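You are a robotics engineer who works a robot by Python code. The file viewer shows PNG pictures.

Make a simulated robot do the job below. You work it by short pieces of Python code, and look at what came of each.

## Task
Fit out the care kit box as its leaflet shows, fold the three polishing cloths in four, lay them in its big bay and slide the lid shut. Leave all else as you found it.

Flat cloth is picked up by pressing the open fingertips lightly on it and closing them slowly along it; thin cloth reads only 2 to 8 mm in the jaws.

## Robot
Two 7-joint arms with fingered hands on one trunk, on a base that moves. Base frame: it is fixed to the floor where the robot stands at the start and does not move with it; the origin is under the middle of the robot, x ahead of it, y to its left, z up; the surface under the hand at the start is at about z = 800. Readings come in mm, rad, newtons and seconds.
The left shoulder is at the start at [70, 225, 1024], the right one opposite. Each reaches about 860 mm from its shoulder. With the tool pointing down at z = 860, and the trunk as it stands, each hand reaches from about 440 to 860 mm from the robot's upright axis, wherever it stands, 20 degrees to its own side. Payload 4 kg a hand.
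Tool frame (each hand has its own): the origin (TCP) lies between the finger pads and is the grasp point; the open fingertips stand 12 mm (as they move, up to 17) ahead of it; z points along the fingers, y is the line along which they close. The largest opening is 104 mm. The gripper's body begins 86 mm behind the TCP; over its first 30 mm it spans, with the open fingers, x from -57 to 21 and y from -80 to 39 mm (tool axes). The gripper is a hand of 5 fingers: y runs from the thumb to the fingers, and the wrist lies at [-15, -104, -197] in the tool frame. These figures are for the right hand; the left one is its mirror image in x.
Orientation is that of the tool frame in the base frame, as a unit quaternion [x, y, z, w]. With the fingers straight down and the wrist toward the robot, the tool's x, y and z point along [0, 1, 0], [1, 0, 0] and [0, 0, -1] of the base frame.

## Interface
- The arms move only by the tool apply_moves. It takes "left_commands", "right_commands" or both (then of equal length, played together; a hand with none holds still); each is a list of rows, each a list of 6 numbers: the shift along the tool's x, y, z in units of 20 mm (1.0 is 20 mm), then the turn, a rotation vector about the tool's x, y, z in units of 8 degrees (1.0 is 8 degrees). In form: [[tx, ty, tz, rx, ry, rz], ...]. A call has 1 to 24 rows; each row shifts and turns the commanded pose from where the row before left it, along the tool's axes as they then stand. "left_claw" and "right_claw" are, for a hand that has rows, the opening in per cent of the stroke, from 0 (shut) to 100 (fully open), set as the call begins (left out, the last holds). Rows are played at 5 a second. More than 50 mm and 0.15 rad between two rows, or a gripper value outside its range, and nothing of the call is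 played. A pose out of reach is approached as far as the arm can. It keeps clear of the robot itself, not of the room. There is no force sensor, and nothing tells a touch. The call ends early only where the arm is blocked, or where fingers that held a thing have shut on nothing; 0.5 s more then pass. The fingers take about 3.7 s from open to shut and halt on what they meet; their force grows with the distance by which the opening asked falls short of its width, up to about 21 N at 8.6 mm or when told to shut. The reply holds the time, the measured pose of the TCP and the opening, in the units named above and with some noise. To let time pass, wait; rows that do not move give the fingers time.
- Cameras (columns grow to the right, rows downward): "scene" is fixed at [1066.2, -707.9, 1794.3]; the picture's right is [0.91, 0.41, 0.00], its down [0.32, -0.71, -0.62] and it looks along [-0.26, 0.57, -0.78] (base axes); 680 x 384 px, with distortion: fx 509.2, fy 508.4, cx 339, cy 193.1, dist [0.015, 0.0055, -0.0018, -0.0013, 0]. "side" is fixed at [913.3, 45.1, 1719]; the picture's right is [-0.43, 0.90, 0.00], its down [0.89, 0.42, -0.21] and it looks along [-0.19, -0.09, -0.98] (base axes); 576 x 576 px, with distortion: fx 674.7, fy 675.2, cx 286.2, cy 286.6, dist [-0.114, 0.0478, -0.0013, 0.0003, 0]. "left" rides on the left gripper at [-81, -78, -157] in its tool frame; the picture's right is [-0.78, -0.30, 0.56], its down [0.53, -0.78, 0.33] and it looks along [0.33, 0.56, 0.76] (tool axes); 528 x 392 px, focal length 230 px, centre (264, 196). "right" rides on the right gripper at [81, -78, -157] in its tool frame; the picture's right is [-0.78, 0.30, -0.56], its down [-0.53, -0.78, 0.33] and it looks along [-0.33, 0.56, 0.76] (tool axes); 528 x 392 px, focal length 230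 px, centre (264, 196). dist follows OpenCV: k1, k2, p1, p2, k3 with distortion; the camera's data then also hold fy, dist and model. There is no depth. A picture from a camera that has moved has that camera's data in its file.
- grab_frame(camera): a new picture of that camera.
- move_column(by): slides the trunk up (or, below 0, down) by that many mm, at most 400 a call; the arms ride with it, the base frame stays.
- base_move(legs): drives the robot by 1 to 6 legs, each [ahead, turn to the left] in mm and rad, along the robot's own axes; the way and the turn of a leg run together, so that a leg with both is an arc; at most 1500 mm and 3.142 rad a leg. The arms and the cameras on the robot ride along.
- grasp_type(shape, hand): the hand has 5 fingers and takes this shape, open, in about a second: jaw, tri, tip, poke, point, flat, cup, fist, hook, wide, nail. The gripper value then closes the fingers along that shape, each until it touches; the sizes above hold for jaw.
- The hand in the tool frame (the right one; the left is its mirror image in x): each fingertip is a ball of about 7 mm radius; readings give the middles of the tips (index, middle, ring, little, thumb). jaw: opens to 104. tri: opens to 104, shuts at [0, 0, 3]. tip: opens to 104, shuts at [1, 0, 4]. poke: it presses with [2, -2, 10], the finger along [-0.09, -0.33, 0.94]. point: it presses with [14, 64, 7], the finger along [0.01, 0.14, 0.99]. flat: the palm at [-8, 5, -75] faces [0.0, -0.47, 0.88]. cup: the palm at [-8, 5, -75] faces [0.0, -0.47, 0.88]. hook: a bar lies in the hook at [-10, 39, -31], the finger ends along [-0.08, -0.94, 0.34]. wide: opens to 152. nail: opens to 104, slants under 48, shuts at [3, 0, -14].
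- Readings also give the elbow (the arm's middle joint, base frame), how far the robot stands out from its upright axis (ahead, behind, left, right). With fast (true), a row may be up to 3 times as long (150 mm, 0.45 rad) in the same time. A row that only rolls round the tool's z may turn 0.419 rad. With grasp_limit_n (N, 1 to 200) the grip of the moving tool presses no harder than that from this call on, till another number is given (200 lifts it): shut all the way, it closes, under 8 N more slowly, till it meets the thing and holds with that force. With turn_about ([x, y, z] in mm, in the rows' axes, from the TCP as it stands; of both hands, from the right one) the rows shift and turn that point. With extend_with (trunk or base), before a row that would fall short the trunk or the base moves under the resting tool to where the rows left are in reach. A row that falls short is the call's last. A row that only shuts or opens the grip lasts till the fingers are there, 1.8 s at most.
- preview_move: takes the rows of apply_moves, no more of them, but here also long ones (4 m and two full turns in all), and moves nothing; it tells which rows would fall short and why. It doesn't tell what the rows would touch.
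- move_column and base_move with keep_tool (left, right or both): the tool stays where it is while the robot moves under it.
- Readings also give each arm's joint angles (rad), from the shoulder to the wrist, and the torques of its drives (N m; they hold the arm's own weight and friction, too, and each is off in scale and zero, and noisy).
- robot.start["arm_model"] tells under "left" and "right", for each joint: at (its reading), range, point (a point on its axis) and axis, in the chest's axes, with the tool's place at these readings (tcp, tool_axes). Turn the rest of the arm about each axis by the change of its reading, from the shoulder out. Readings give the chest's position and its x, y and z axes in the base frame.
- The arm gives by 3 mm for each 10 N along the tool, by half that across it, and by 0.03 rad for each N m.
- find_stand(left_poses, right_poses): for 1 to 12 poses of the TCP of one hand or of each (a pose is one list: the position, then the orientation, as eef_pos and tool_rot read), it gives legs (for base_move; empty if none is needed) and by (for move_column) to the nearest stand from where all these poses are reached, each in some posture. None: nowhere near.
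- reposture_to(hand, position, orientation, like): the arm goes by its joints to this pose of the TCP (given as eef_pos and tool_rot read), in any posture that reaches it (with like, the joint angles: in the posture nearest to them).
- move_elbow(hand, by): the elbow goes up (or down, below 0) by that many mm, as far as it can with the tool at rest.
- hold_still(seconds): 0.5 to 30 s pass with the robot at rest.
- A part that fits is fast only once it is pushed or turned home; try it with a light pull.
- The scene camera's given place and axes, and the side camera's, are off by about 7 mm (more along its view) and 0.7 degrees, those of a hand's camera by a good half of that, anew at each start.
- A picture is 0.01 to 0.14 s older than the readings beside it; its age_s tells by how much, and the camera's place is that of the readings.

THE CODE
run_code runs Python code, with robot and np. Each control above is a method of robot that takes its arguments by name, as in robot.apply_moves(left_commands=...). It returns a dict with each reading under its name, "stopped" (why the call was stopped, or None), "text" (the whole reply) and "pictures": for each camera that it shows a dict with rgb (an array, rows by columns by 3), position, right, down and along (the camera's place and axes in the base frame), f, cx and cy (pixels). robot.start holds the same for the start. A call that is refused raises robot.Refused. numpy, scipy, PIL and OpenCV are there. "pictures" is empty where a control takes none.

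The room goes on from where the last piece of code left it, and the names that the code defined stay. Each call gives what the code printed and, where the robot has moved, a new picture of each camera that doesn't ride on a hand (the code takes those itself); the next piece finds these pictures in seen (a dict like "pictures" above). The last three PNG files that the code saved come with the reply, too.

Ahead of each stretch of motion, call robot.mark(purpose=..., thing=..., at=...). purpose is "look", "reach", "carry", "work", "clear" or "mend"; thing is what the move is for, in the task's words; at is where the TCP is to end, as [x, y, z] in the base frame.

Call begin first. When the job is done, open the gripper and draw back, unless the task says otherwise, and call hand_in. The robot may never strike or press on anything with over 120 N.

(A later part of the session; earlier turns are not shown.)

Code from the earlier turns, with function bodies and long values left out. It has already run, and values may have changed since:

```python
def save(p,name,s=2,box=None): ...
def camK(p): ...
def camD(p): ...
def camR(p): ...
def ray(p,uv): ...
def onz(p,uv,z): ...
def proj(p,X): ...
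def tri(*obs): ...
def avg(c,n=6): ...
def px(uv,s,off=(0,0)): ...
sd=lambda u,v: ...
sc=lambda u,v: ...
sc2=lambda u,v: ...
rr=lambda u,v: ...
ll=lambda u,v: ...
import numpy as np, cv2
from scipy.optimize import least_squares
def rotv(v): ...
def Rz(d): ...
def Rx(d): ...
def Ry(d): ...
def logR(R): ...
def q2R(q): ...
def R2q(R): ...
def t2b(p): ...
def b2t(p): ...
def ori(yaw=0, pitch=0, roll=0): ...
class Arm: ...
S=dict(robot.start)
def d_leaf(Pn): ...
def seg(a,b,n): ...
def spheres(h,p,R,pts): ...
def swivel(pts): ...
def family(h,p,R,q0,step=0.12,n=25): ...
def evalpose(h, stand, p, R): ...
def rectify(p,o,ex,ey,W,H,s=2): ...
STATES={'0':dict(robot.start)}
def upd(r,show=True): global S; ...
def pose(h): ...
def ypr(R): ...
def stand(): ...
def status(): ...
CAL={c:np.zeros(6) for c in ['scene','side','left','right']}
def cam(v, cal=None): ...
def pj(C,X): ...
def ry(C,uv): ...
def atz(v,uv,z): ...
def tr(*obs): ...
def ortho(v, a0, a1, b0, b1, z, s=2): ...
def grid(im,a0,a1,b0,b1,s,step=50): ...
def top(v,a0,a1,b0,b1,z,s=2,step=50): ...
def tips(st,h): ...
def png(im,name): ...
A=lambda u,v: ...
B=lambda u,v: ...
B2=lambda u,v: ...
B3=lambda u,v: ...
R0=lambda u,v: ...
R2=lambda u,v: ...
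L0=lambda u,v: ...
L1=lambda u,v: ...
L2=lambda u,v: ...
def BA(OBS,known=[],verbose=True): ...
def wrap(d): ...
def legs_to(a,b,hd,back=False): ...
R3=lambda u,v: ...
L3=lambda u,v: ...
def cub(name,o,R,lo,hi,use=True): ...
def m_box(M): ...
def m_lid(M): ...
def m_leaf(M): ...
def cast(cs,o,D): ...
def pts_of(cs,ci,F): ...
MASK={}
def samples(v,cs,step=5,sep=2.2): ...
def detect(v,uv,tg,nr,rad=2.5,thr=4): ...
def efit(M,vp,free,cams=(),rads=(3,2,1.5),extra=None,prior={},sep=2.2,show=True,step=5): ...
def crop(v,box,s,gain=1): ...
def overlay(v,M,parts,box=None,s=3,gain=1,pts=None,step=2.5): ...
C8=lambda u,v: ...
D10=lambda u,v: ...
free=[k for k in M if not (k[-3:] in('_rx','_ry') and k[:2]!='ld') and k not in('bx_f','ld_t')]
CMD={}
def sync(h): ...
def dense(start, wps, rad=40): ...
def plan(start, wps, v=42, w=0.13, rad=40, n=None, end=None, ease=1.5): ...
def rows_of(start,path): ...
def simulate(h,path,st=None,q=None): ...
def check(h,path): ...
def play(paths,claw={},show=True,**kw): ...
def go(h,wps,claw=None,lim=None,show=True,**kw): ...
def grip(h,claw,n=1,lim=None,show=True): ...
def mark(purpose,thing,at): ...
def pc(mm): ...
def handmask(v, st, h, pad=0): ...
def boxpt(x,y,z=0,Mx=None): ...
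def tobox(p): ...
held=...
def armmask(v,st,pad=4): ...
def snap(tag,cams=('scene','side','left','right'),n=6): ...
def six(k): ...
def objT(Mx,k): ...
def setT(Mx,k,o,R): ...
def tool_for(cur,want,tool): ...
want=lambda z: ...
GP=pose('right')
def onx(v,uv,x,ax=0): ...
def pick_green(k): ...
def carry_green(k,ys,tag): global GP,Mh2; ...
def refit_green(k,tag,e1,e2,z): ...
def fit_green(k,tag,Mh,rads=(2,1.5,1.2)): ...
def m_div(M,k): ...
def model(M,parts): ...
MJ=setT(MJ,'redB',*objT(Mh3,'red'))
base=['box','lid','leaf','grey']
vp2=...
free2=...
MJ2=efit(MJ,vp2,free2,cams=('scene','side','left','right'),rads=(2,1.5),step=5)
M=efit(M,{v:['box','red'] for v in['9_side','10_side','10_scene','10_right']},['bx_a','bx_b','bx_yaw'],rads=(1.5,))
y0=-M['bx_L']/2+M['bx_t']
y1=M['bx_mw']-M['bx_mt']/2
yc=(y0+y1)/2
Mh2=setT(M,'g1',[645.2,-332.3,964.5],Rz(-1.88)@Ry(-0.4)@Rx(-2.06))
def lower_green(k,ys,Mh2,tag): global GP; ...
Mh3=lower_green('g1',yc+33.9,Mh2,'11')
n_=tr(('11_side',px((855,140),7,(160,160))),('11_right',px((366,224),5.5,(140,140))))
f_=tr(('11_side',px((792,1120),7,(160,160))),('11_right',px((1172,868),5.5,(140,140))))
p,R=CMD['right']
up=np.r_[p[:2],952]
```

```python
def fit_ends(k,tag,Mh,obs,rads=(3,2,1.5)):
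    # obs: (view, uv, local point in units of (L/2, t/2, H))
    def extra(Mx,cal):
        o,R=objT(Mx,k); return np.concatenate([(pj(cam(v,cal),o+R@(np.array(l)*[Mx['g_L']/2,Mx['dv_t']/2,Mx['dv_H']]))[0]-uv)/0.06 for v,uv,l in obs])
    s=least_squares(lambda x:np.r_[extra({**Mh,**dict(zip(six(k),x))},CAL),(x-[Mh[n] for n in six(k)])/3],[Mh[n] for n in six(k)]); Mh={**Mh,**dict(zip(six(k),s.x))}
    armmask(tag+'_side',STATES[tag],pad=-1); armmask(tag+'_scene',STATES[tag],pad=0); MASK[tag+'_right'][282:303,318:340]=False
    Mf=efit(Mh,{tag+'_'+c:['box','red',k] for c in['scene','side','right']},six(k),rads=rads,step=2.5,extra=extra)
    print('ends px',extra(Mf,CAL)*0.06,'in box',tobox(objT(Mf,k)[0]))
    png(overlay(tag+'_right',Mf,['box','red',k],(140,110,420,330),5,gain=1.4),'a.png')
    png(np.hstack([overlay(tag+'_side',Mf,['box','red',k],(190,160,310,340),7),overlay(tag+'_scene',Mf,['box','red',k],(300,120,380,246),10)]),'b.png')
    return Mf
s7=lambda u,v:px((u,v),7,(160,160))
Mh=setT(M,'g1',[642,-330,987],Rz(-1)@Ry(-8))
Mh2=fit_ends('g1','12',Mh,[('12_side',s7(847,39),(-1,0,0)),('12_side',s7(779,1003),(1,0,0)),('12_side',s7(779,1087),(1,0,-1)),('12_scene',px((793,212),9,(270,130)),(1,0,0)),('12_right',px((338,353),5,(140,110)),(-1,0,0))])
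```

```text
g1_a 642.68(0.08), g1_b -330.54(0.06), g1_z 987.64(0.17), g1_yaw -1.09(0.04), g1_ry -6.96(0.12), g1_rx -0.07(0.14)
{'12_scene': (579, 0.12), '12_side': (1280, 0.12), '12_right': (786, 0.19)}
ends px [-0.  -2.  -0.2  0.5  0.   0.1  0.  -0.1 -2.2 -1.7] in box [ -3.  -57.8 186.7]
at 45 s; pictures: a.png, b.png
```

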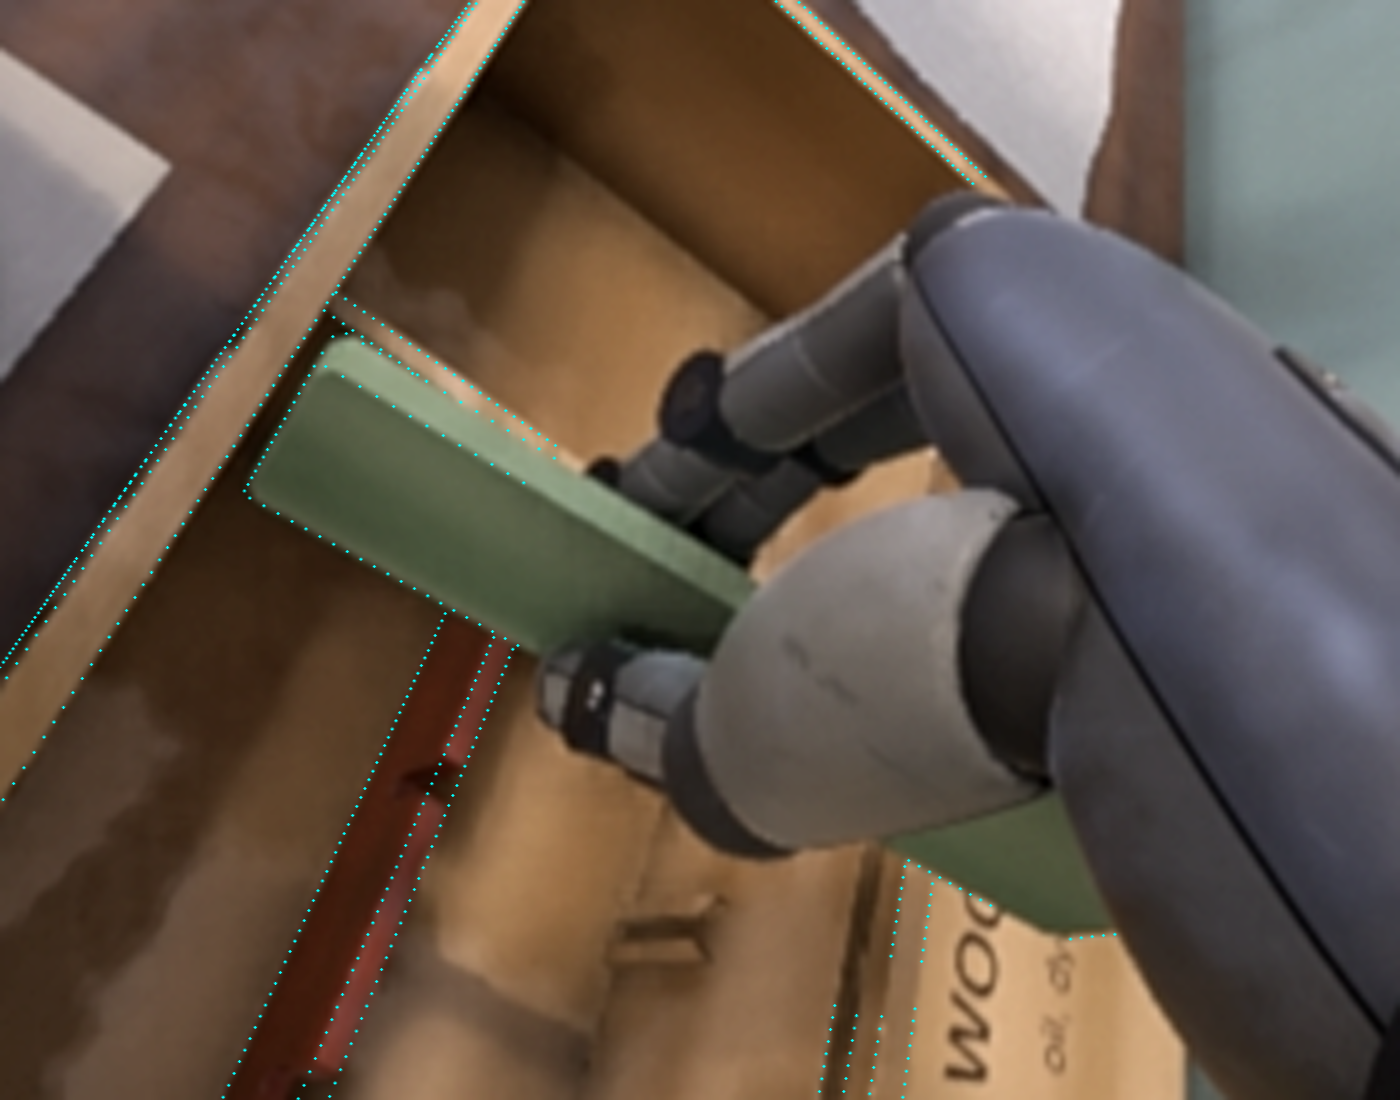

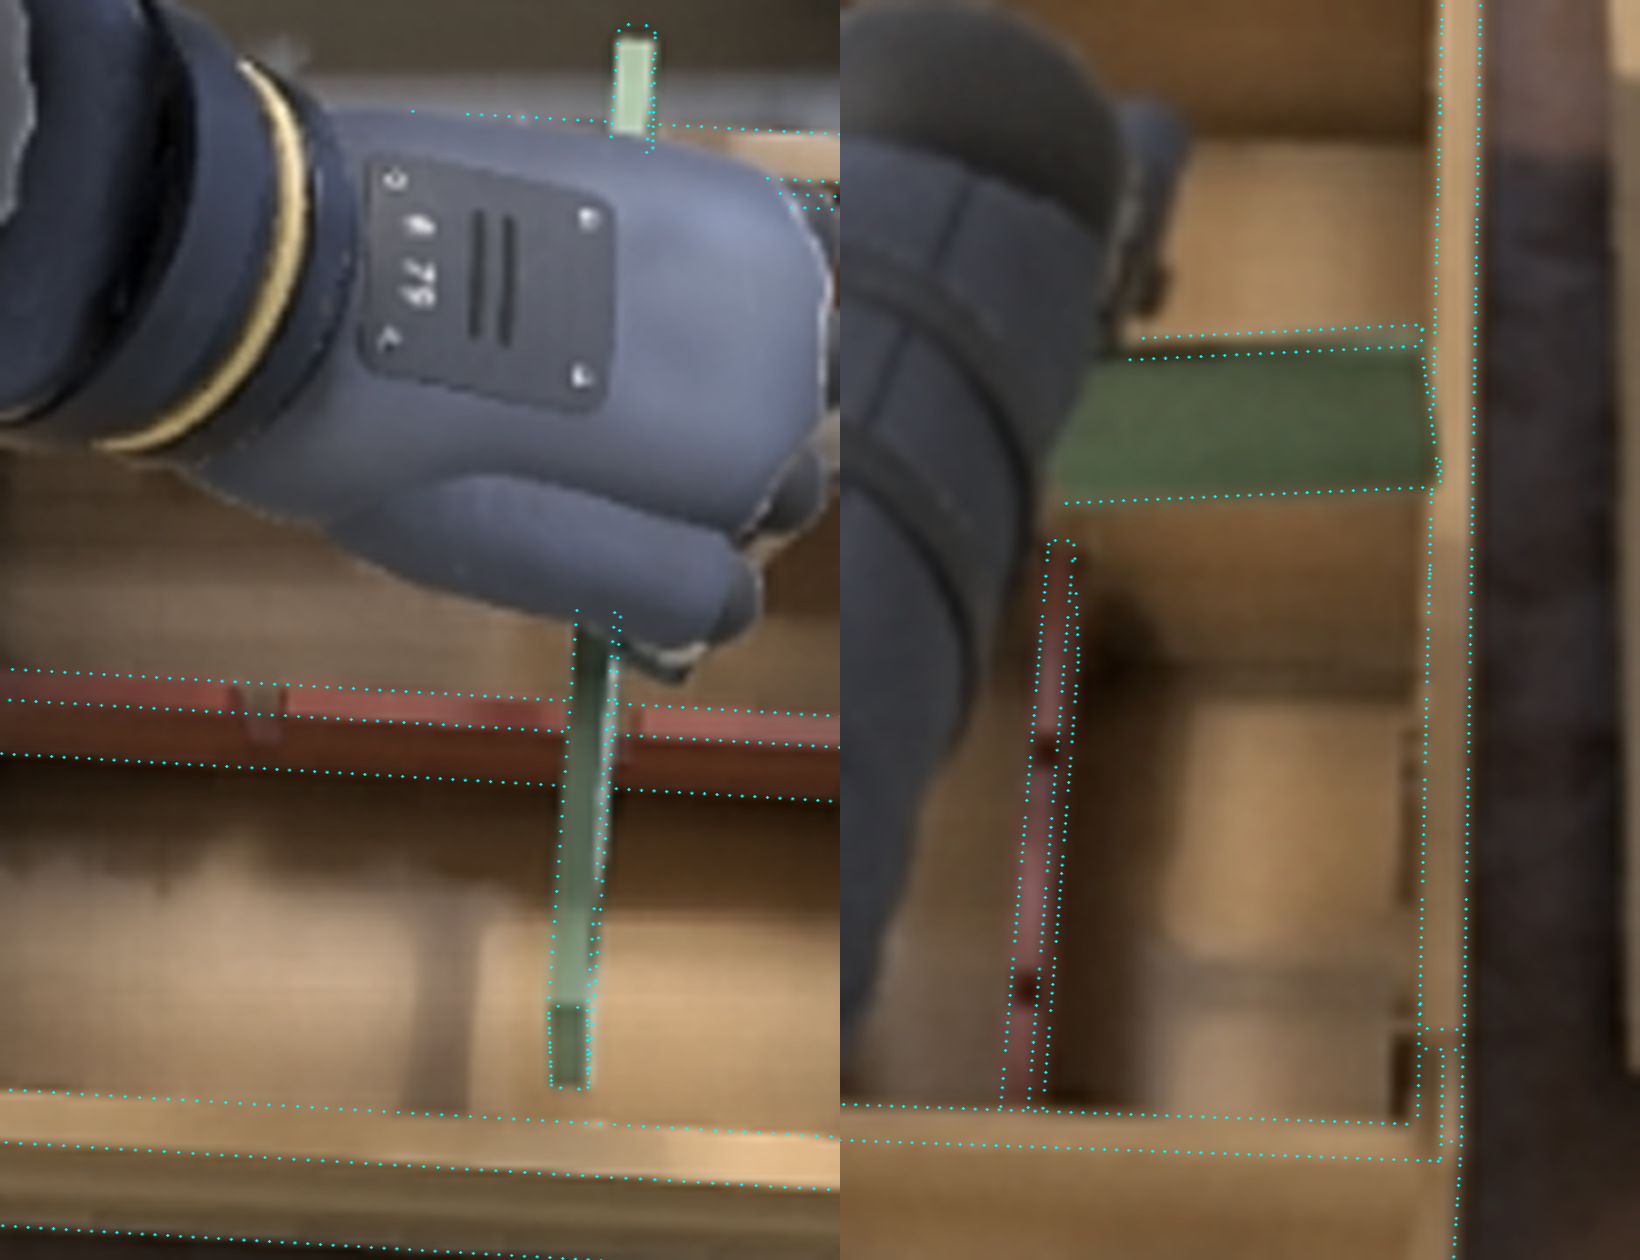

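```python
def enter_green(k,ys,Mh2,tag,ztop,purpose='carry',yawed=False):
    global GP
    cur=objT(Mh2,k); T0=CMD['right']; want=lambda z,d:(np.r_[boxpt(0,ys)[:2],z],Rz(M['bx_yaw']+d))
    w=[tool_for(cur,want(ztop,12),T0)+(3,),tool_for(cur,want(935,12),T0)+(8,),tool_for(cur,want(904,0),T0)]
    print(w[-1][0],ypr(w[-1][1])); GP=pose('right'); mark(purpose,'green divider',w[-1][0])
    path=plan(T0,w,v=11,w=0.06); simulate('right',path)
    play({'right':path}); print(S['right_fingertips'])
    snap(tag); armmask(tag+'_side',S,pad=-1); armmask(tag+'_scene',S,pad=0)
    Mh=held(k,GP,Mh2)
    Mh3=efit(Mh,{tag+'_'+c:['box','red',k] for c in['scene','side','right']},six(k)[1:]+['bx_a','bx_b','bx_yaw'],rads=(2,1.5),step=2.5)
    print([round(float(Mh[x]),2) for x in six(k)]); print('in box',tobox(objT(Mh3,k)[0]),'want',ys)
    png(overlay(tag+'_right',Mh3,['box','red',k],(140,110,420,330),5,gain=1.5),'a.png')
    png(overlay(tag+'_side',Mh3,['box','red',k],(160,160,340,340),7),'b.png')
    return Mh3
Mh2['g1_a']=642.85
Mh3=enter_green('g1',yc+33.9,Mh2,'13',966,'mend')
```

```text
[ 621.  -325.7  871.1] [90.3  2.3  7.3]
sim right rows 12 ikerr 0.000 leaflet 56 swivel 99..103 (end 103) reach 438 limit 0.51 q [1.19, 1.0, -1.81, 1.78, 1.73, -0.47, -0.55]
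t 48.2 stand [ 144.3 -376.7   27.4 1290.7]
  right [ 621.  -326.5  871.5] [90.3  2.1  7.5] err [ 0.  -0.8  0.4] [-0.2  0.2 -0.1] w 0.3 elb [ 591.4 -700.  1213. ] q [1.18, 1.0, -1.8, 1.78, 1.73, -0.48, -0.55]
[[9.2, 5.9, 3.8], [-6.9, 7.2, 3.0], [-25.6, -4.3, -65.0], [-37.3, -5.0, -70.4], [-0.1, -9.0, 2.9]]
g1_b -329.32(0.13), g1_z 903.05(0.33), g1_yaw -0.58(0.11), g1_ry 0.91(0.21), g1_rx 0.55(0.37), bx_a 646.57(0.02), bx_b -272.79(0.04), bx_yaw -0.79(0.01)
{'13_scene': (582, 0.12), '13_side': (1112, 0.13), '13_right': (752, 0.25)}
[645.82, -329.13, 903.12, -0.89, 0.41, -0.26]
in box [  0.1 -56.5 102.1] want -56.65793356193884
at 48 s; pictures: scene, side, a.png, b.png
```

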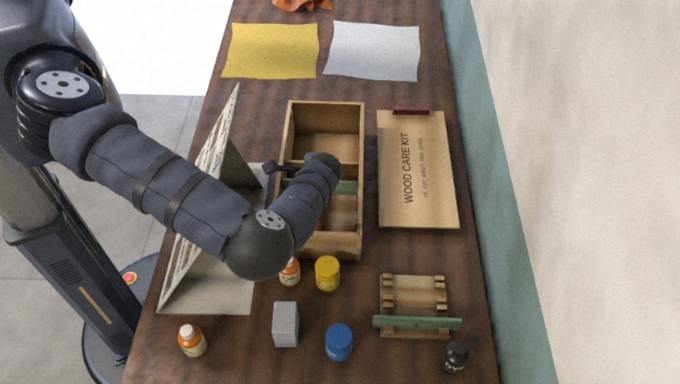

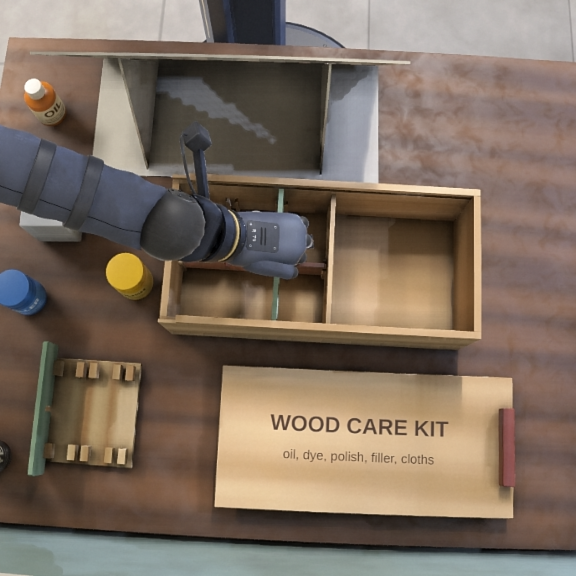

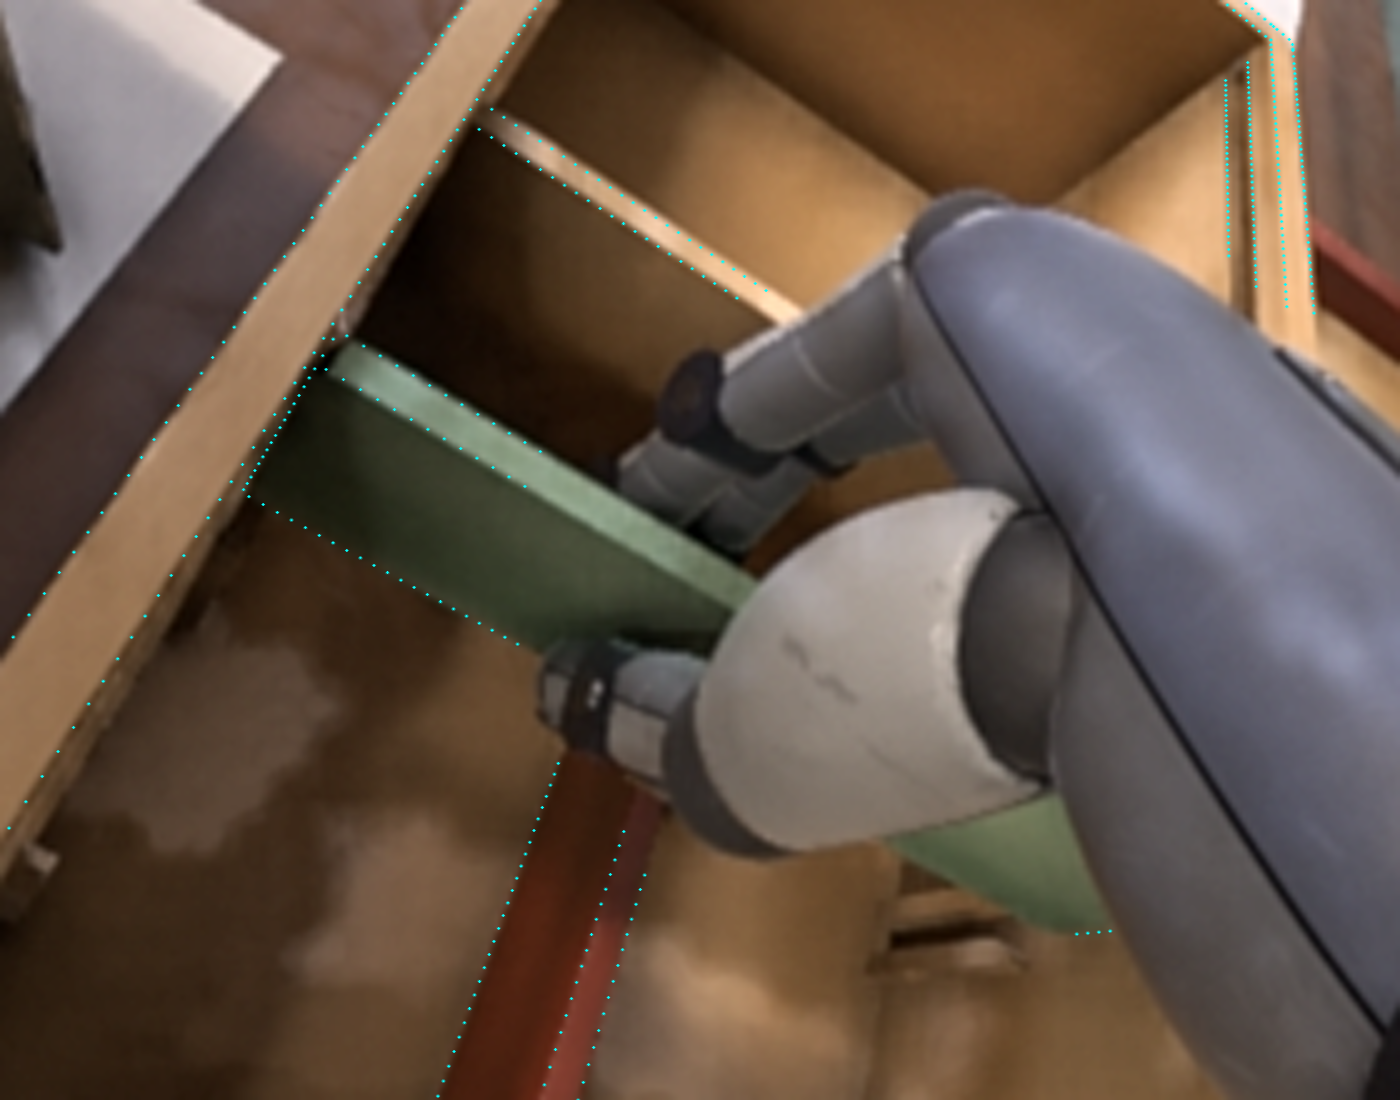

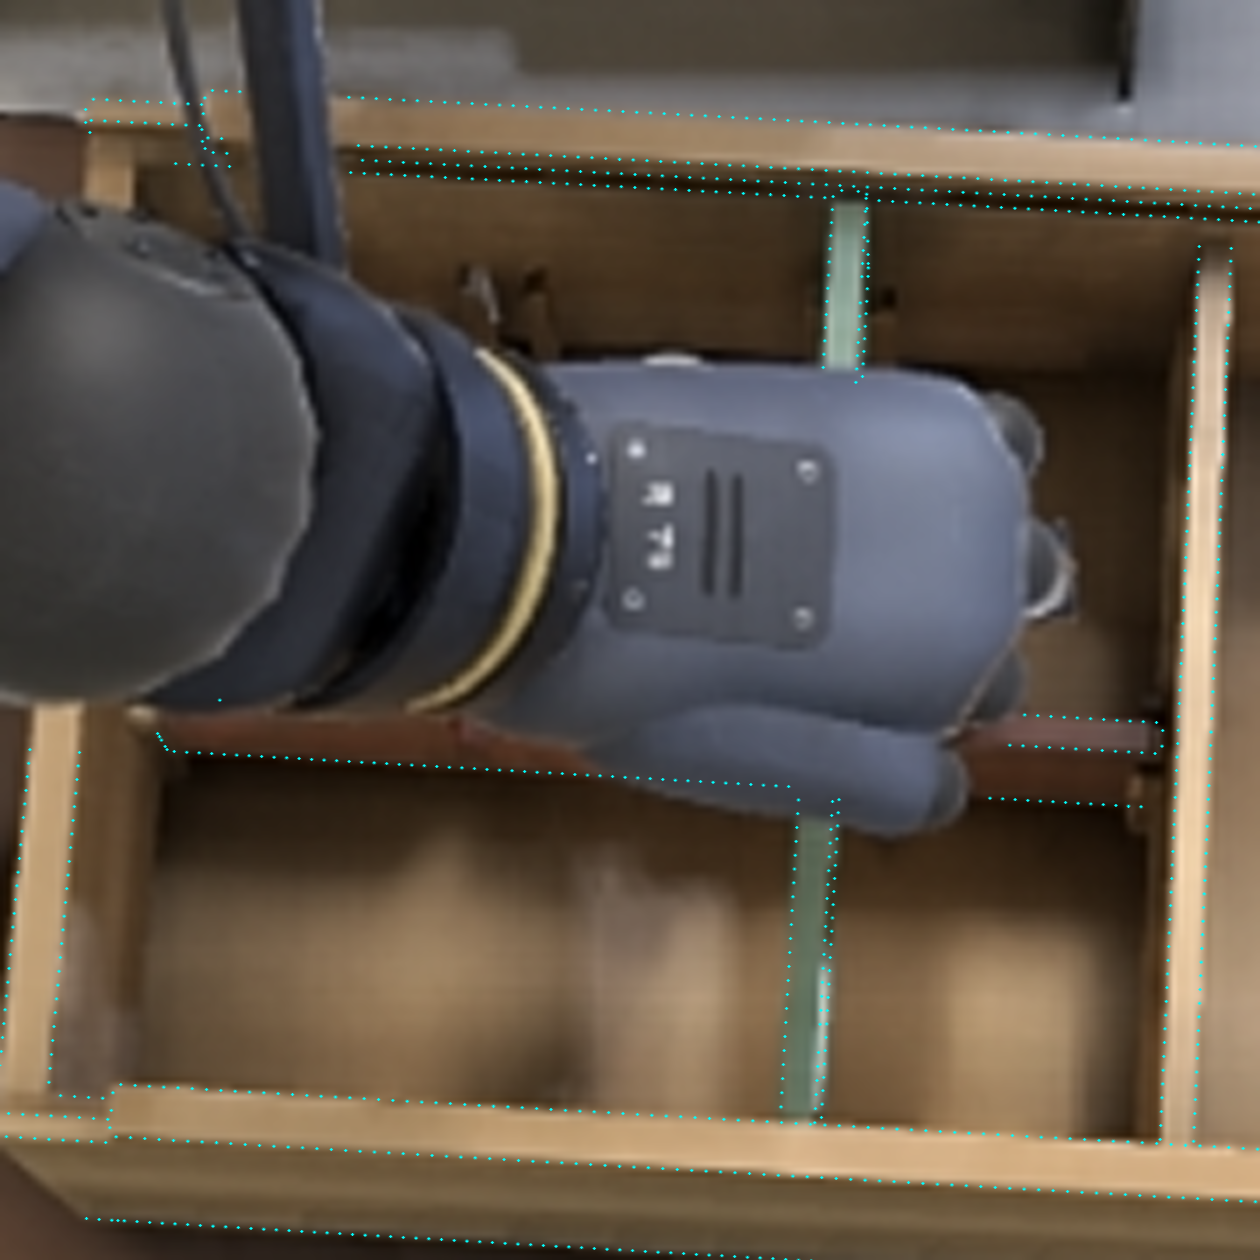

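```python
def seat_green(k,ys,Mh3,tag,zs):
    global GP
    cur=objT(Mh3,k); T0=CMD['right']; want=lambda z:(np.r_[boxpt(0,ys)[:2],z],Rz(M['bx_yaw']))
    GP=pose('right'); mark('carry','green divider',tool_for(cur,want(zs[-1]),T0)[0])
    for i,z in enumerate(zs):
        w=([tool_for(cur,want(cur[0][2]-3),T0)+(1,)] if i==0 else [])+[tool_for(cur,want(z),T0)]
        go('right',w,v=7)
        if pose('right')[0][2]-CMD['right'][0][2]>2.2: print('resists'); break
    snap(tag,('scene','side','right')); Mh=held(k,GP,Mh3)
    png(overlay(tag+'_right',Mh,['box','red',k],(140,110,420,330),5,gain=1.6),'a.png')
    png(overlay(tag+'_side',Mh,[],(160,160,340,340),7),'b.png')
Mh3['g1_ry']=0.65; Mh3['g1_rx']=0.3; Mh3['g1_yaw']=-0.65
seat_green('g1',yc+33.9,Mh3,'14',[884,857])
```

```text
t 49.5 stand [ 144.3 -376.6   27.4 1290.7]
  right [ 621.2 -326.7  852.2] [90.3  2.2  6.5] err [-0.1 -0.7  0.4] [ 0.3 -0.2  0.1] w 1.4 elb [ 591.1 -695.6 1204. ] q [1.14, 0.98, -1.81, 1.75, 1.71, -0.44, -0.57]
t 51.2 stand [ 144.  -376.5   27.4 1290.3]
  right [ 621.2 -326.8  825.7] [90.3  2.2  6.5] err [-0.1 -0.8  0.9] [ 0.3 -0.2  0.1] w 1.4 elb [ 591.8 -686.1 1191. ] q [1.1, 0.94, -1.83, 1.68, 1.76, -0.39, -0.65]
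at 51 s; pictures: scene, side, a.png, b.png
```

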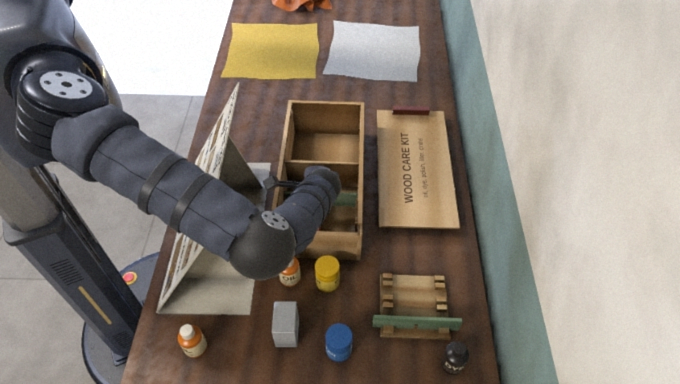

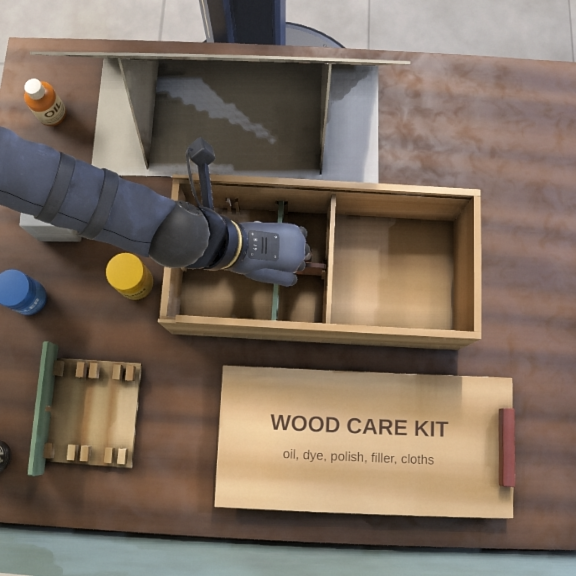

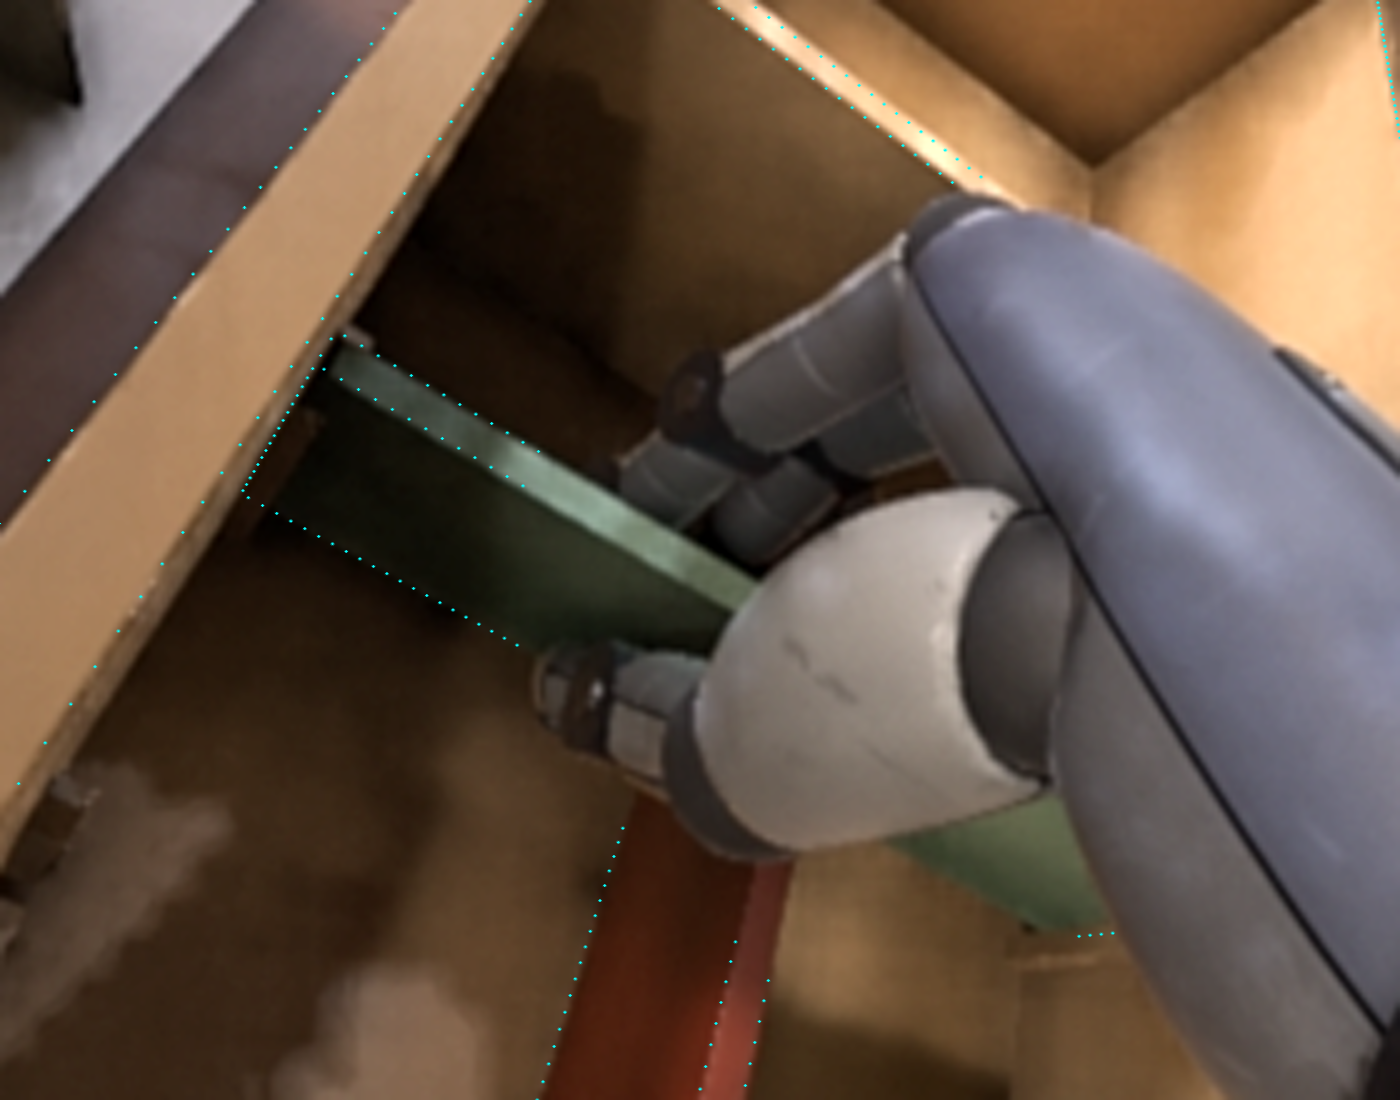

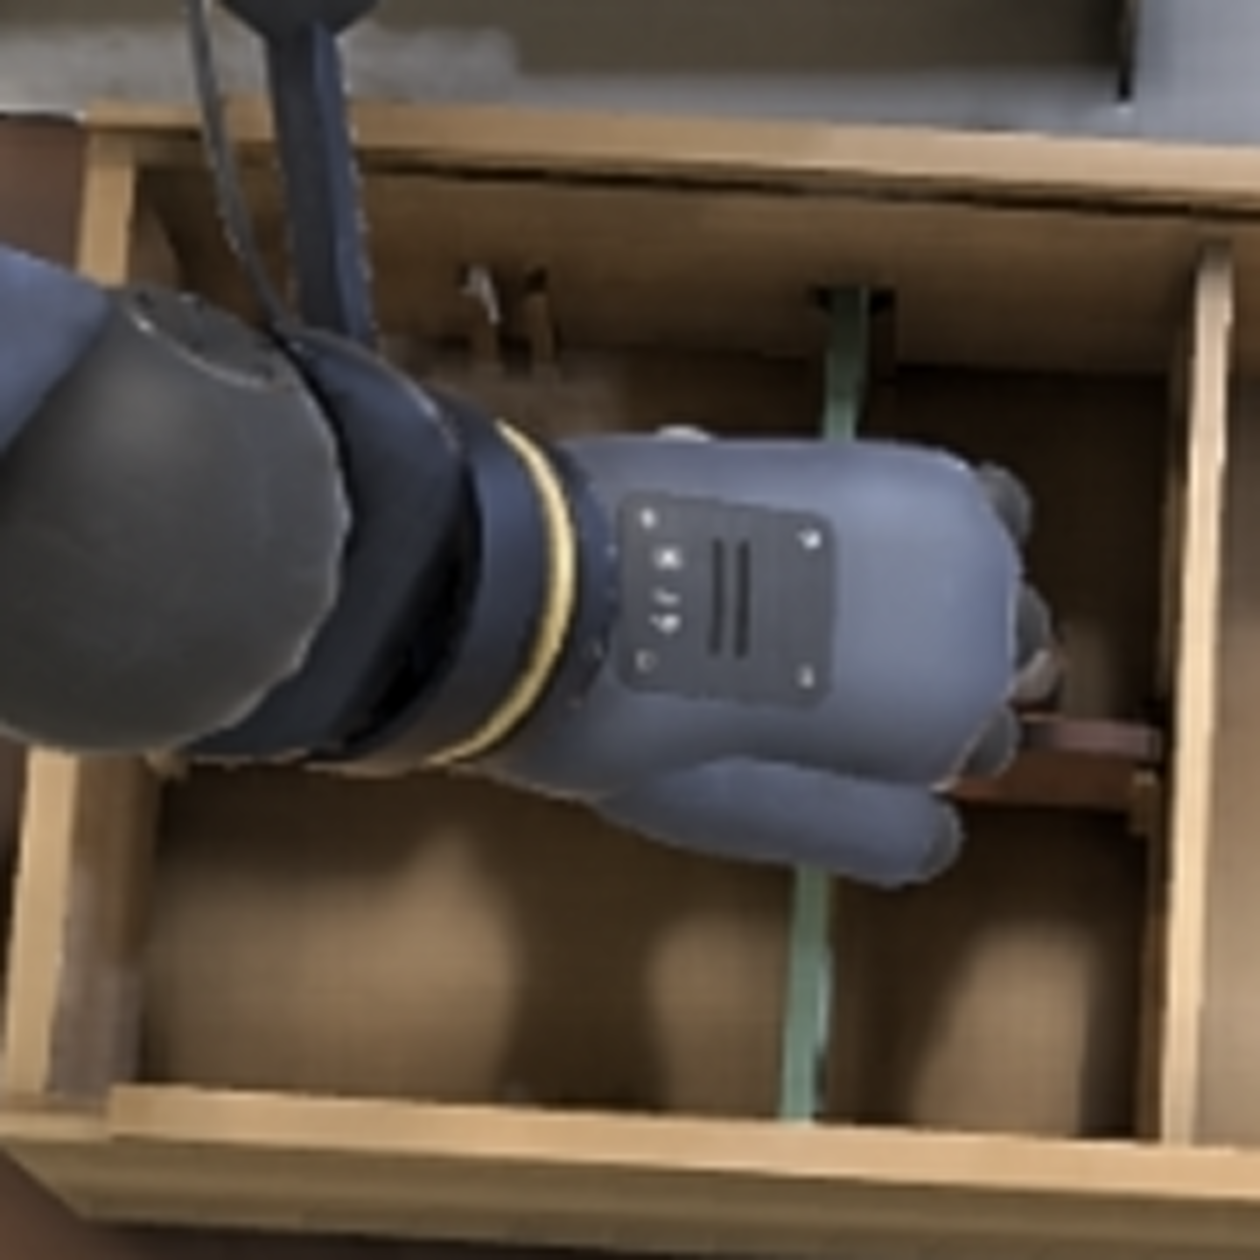

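```python
p,R=CMD['right']
go('right',[(p-[0,0,6],R)],v=4,n=2)
p,R=CMD['right']
mark('clear','green divider',p+[0,0,130])
grip('right',pc(22),show=True)
snap('15',('right',))
M=setT(M,'g1',boxpt(0,yc+33.9,49.6),Rz(M['bx_yaw']))
png(overlay('15_right',M,['box','red','g1'],(140,110,420,330),5,gain=1.8),'a.png')
```

```text
t 51.9 stand [ 144.1 -376.8   27.4 1290.4]
  right [ 621.9 -326.5  821.3] [90.2  2.3  6.4] err [ 0.6 -0.5  2.5] [ 0.4 -0.2 -0.1] w 0.9 elb [ 591.2 -684.8 1188. ] q [1.09, 0.94, -1.82, 1.67, 1.77, -0.39, -0.66]
t 53.4 stand [ 143.1 -377.3   27.4 1290.4]
  right [ 621.4 -326.7  823.3] [90.1  2.4  6.1] err [ 0.1 -0.7  4.5] [ 0.4 -0.6 -0.1] w 22.6 elb [ 590.9 -685.7 1189. ] q [1.09, 0.94, -1.82, 1.68, 1.75, -0.38, -0.65]
at 53 s; pictures: scene, side, a.png
```

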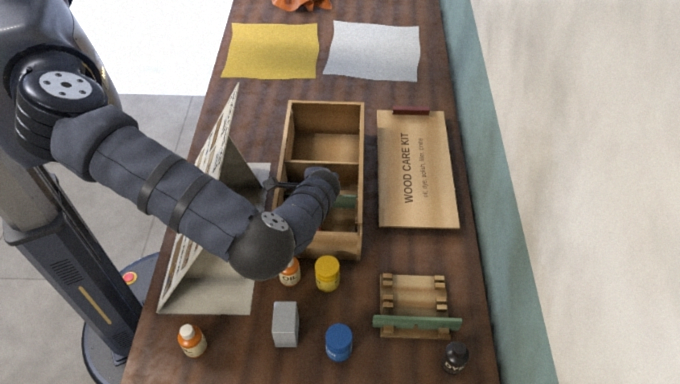

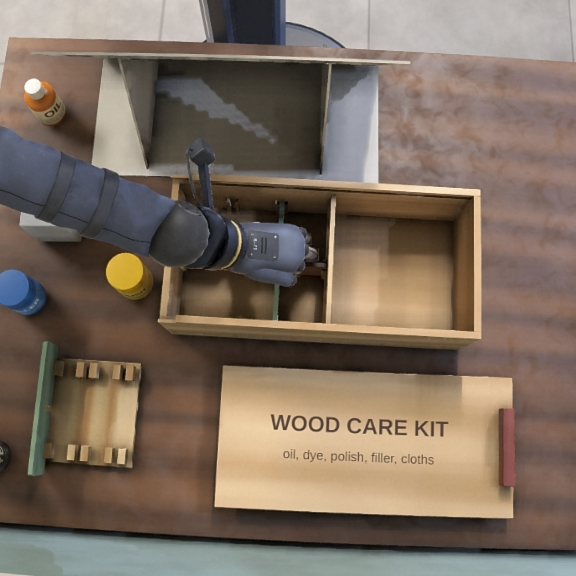

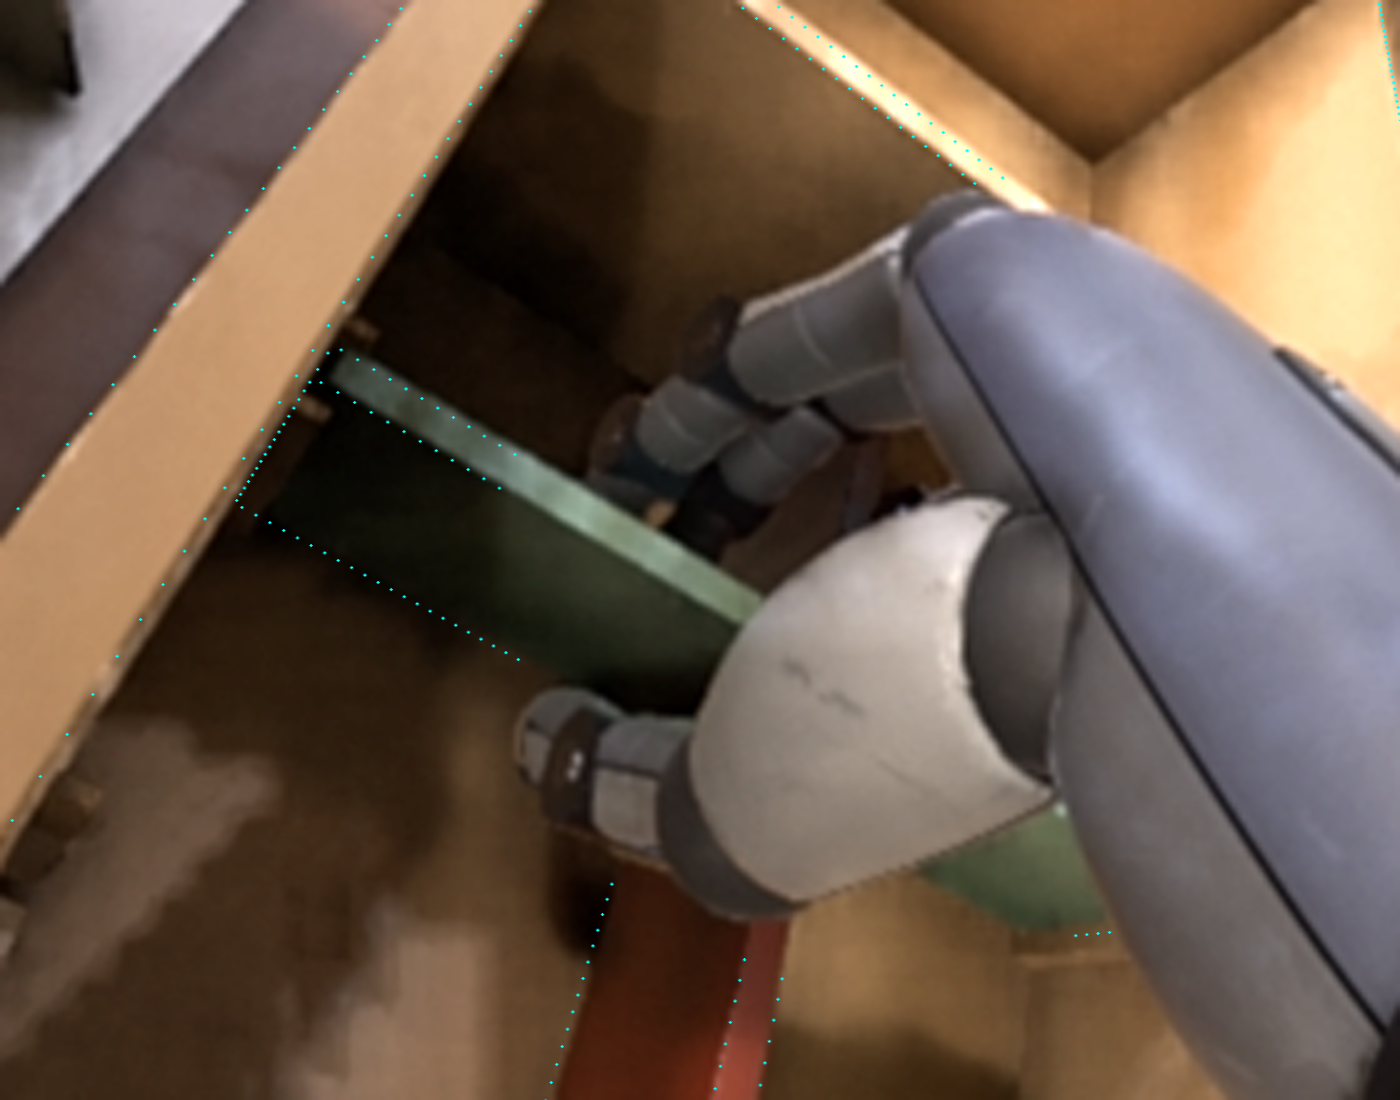

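```python
def pick_green(k):
    p,R=CMD['right']
    Rg=ori(90+M[k+'_yaw']); g=np.array([M[k+'_a'],M[k+'_b'],M[k+'_z']-11])+Rz(M[k+'_yaw'])@[-24,0,0]
    path=plan(CMD['right'],[(np.r_[p[:2],970],R,45),(np.r_[g[:2],970],Rg,75),(g,Rg)],end=(25,13))
    return g,path,check('right',path)
g,path,ok=pick_green('g2')
if ok:
    mark('reach','green divider',g); play({'right':path})
    snap('16',('side','scene','right'))
    png(overlay('16_right',M,['box','g2','lid'],s=2.2,gain=1.3),'a.png')
    png(overlay('16_side',M,['box','red','g1'],(160,160,340,340),6),'b.png')
```

```text
sim right rows 18 ikerr 0.000 leaflet 60 swivel 100..116 (end 116) reach 619 limit 0.28 q [1.02, 1.04, -1.63, 0.65, 2.58, -1.13, -1.9]
preview: every row is in reach
t 57.5 stand [ 144.3 -376.8   27.4 1290.9]
  right [ 827.6 -630.4  841.2] [89.3  0.1  0.1] err [-0.2 -0.8  0.4] [ 0.1  0.1 -0.1] w 22.6 elb [ 569.9 -720.3 1188. ] q [0.96, 1.05, -1.5, 0.65, 2.5, -1.15, -1.88]
at 57 s; pictures: scene, side, a.png, b.png
```

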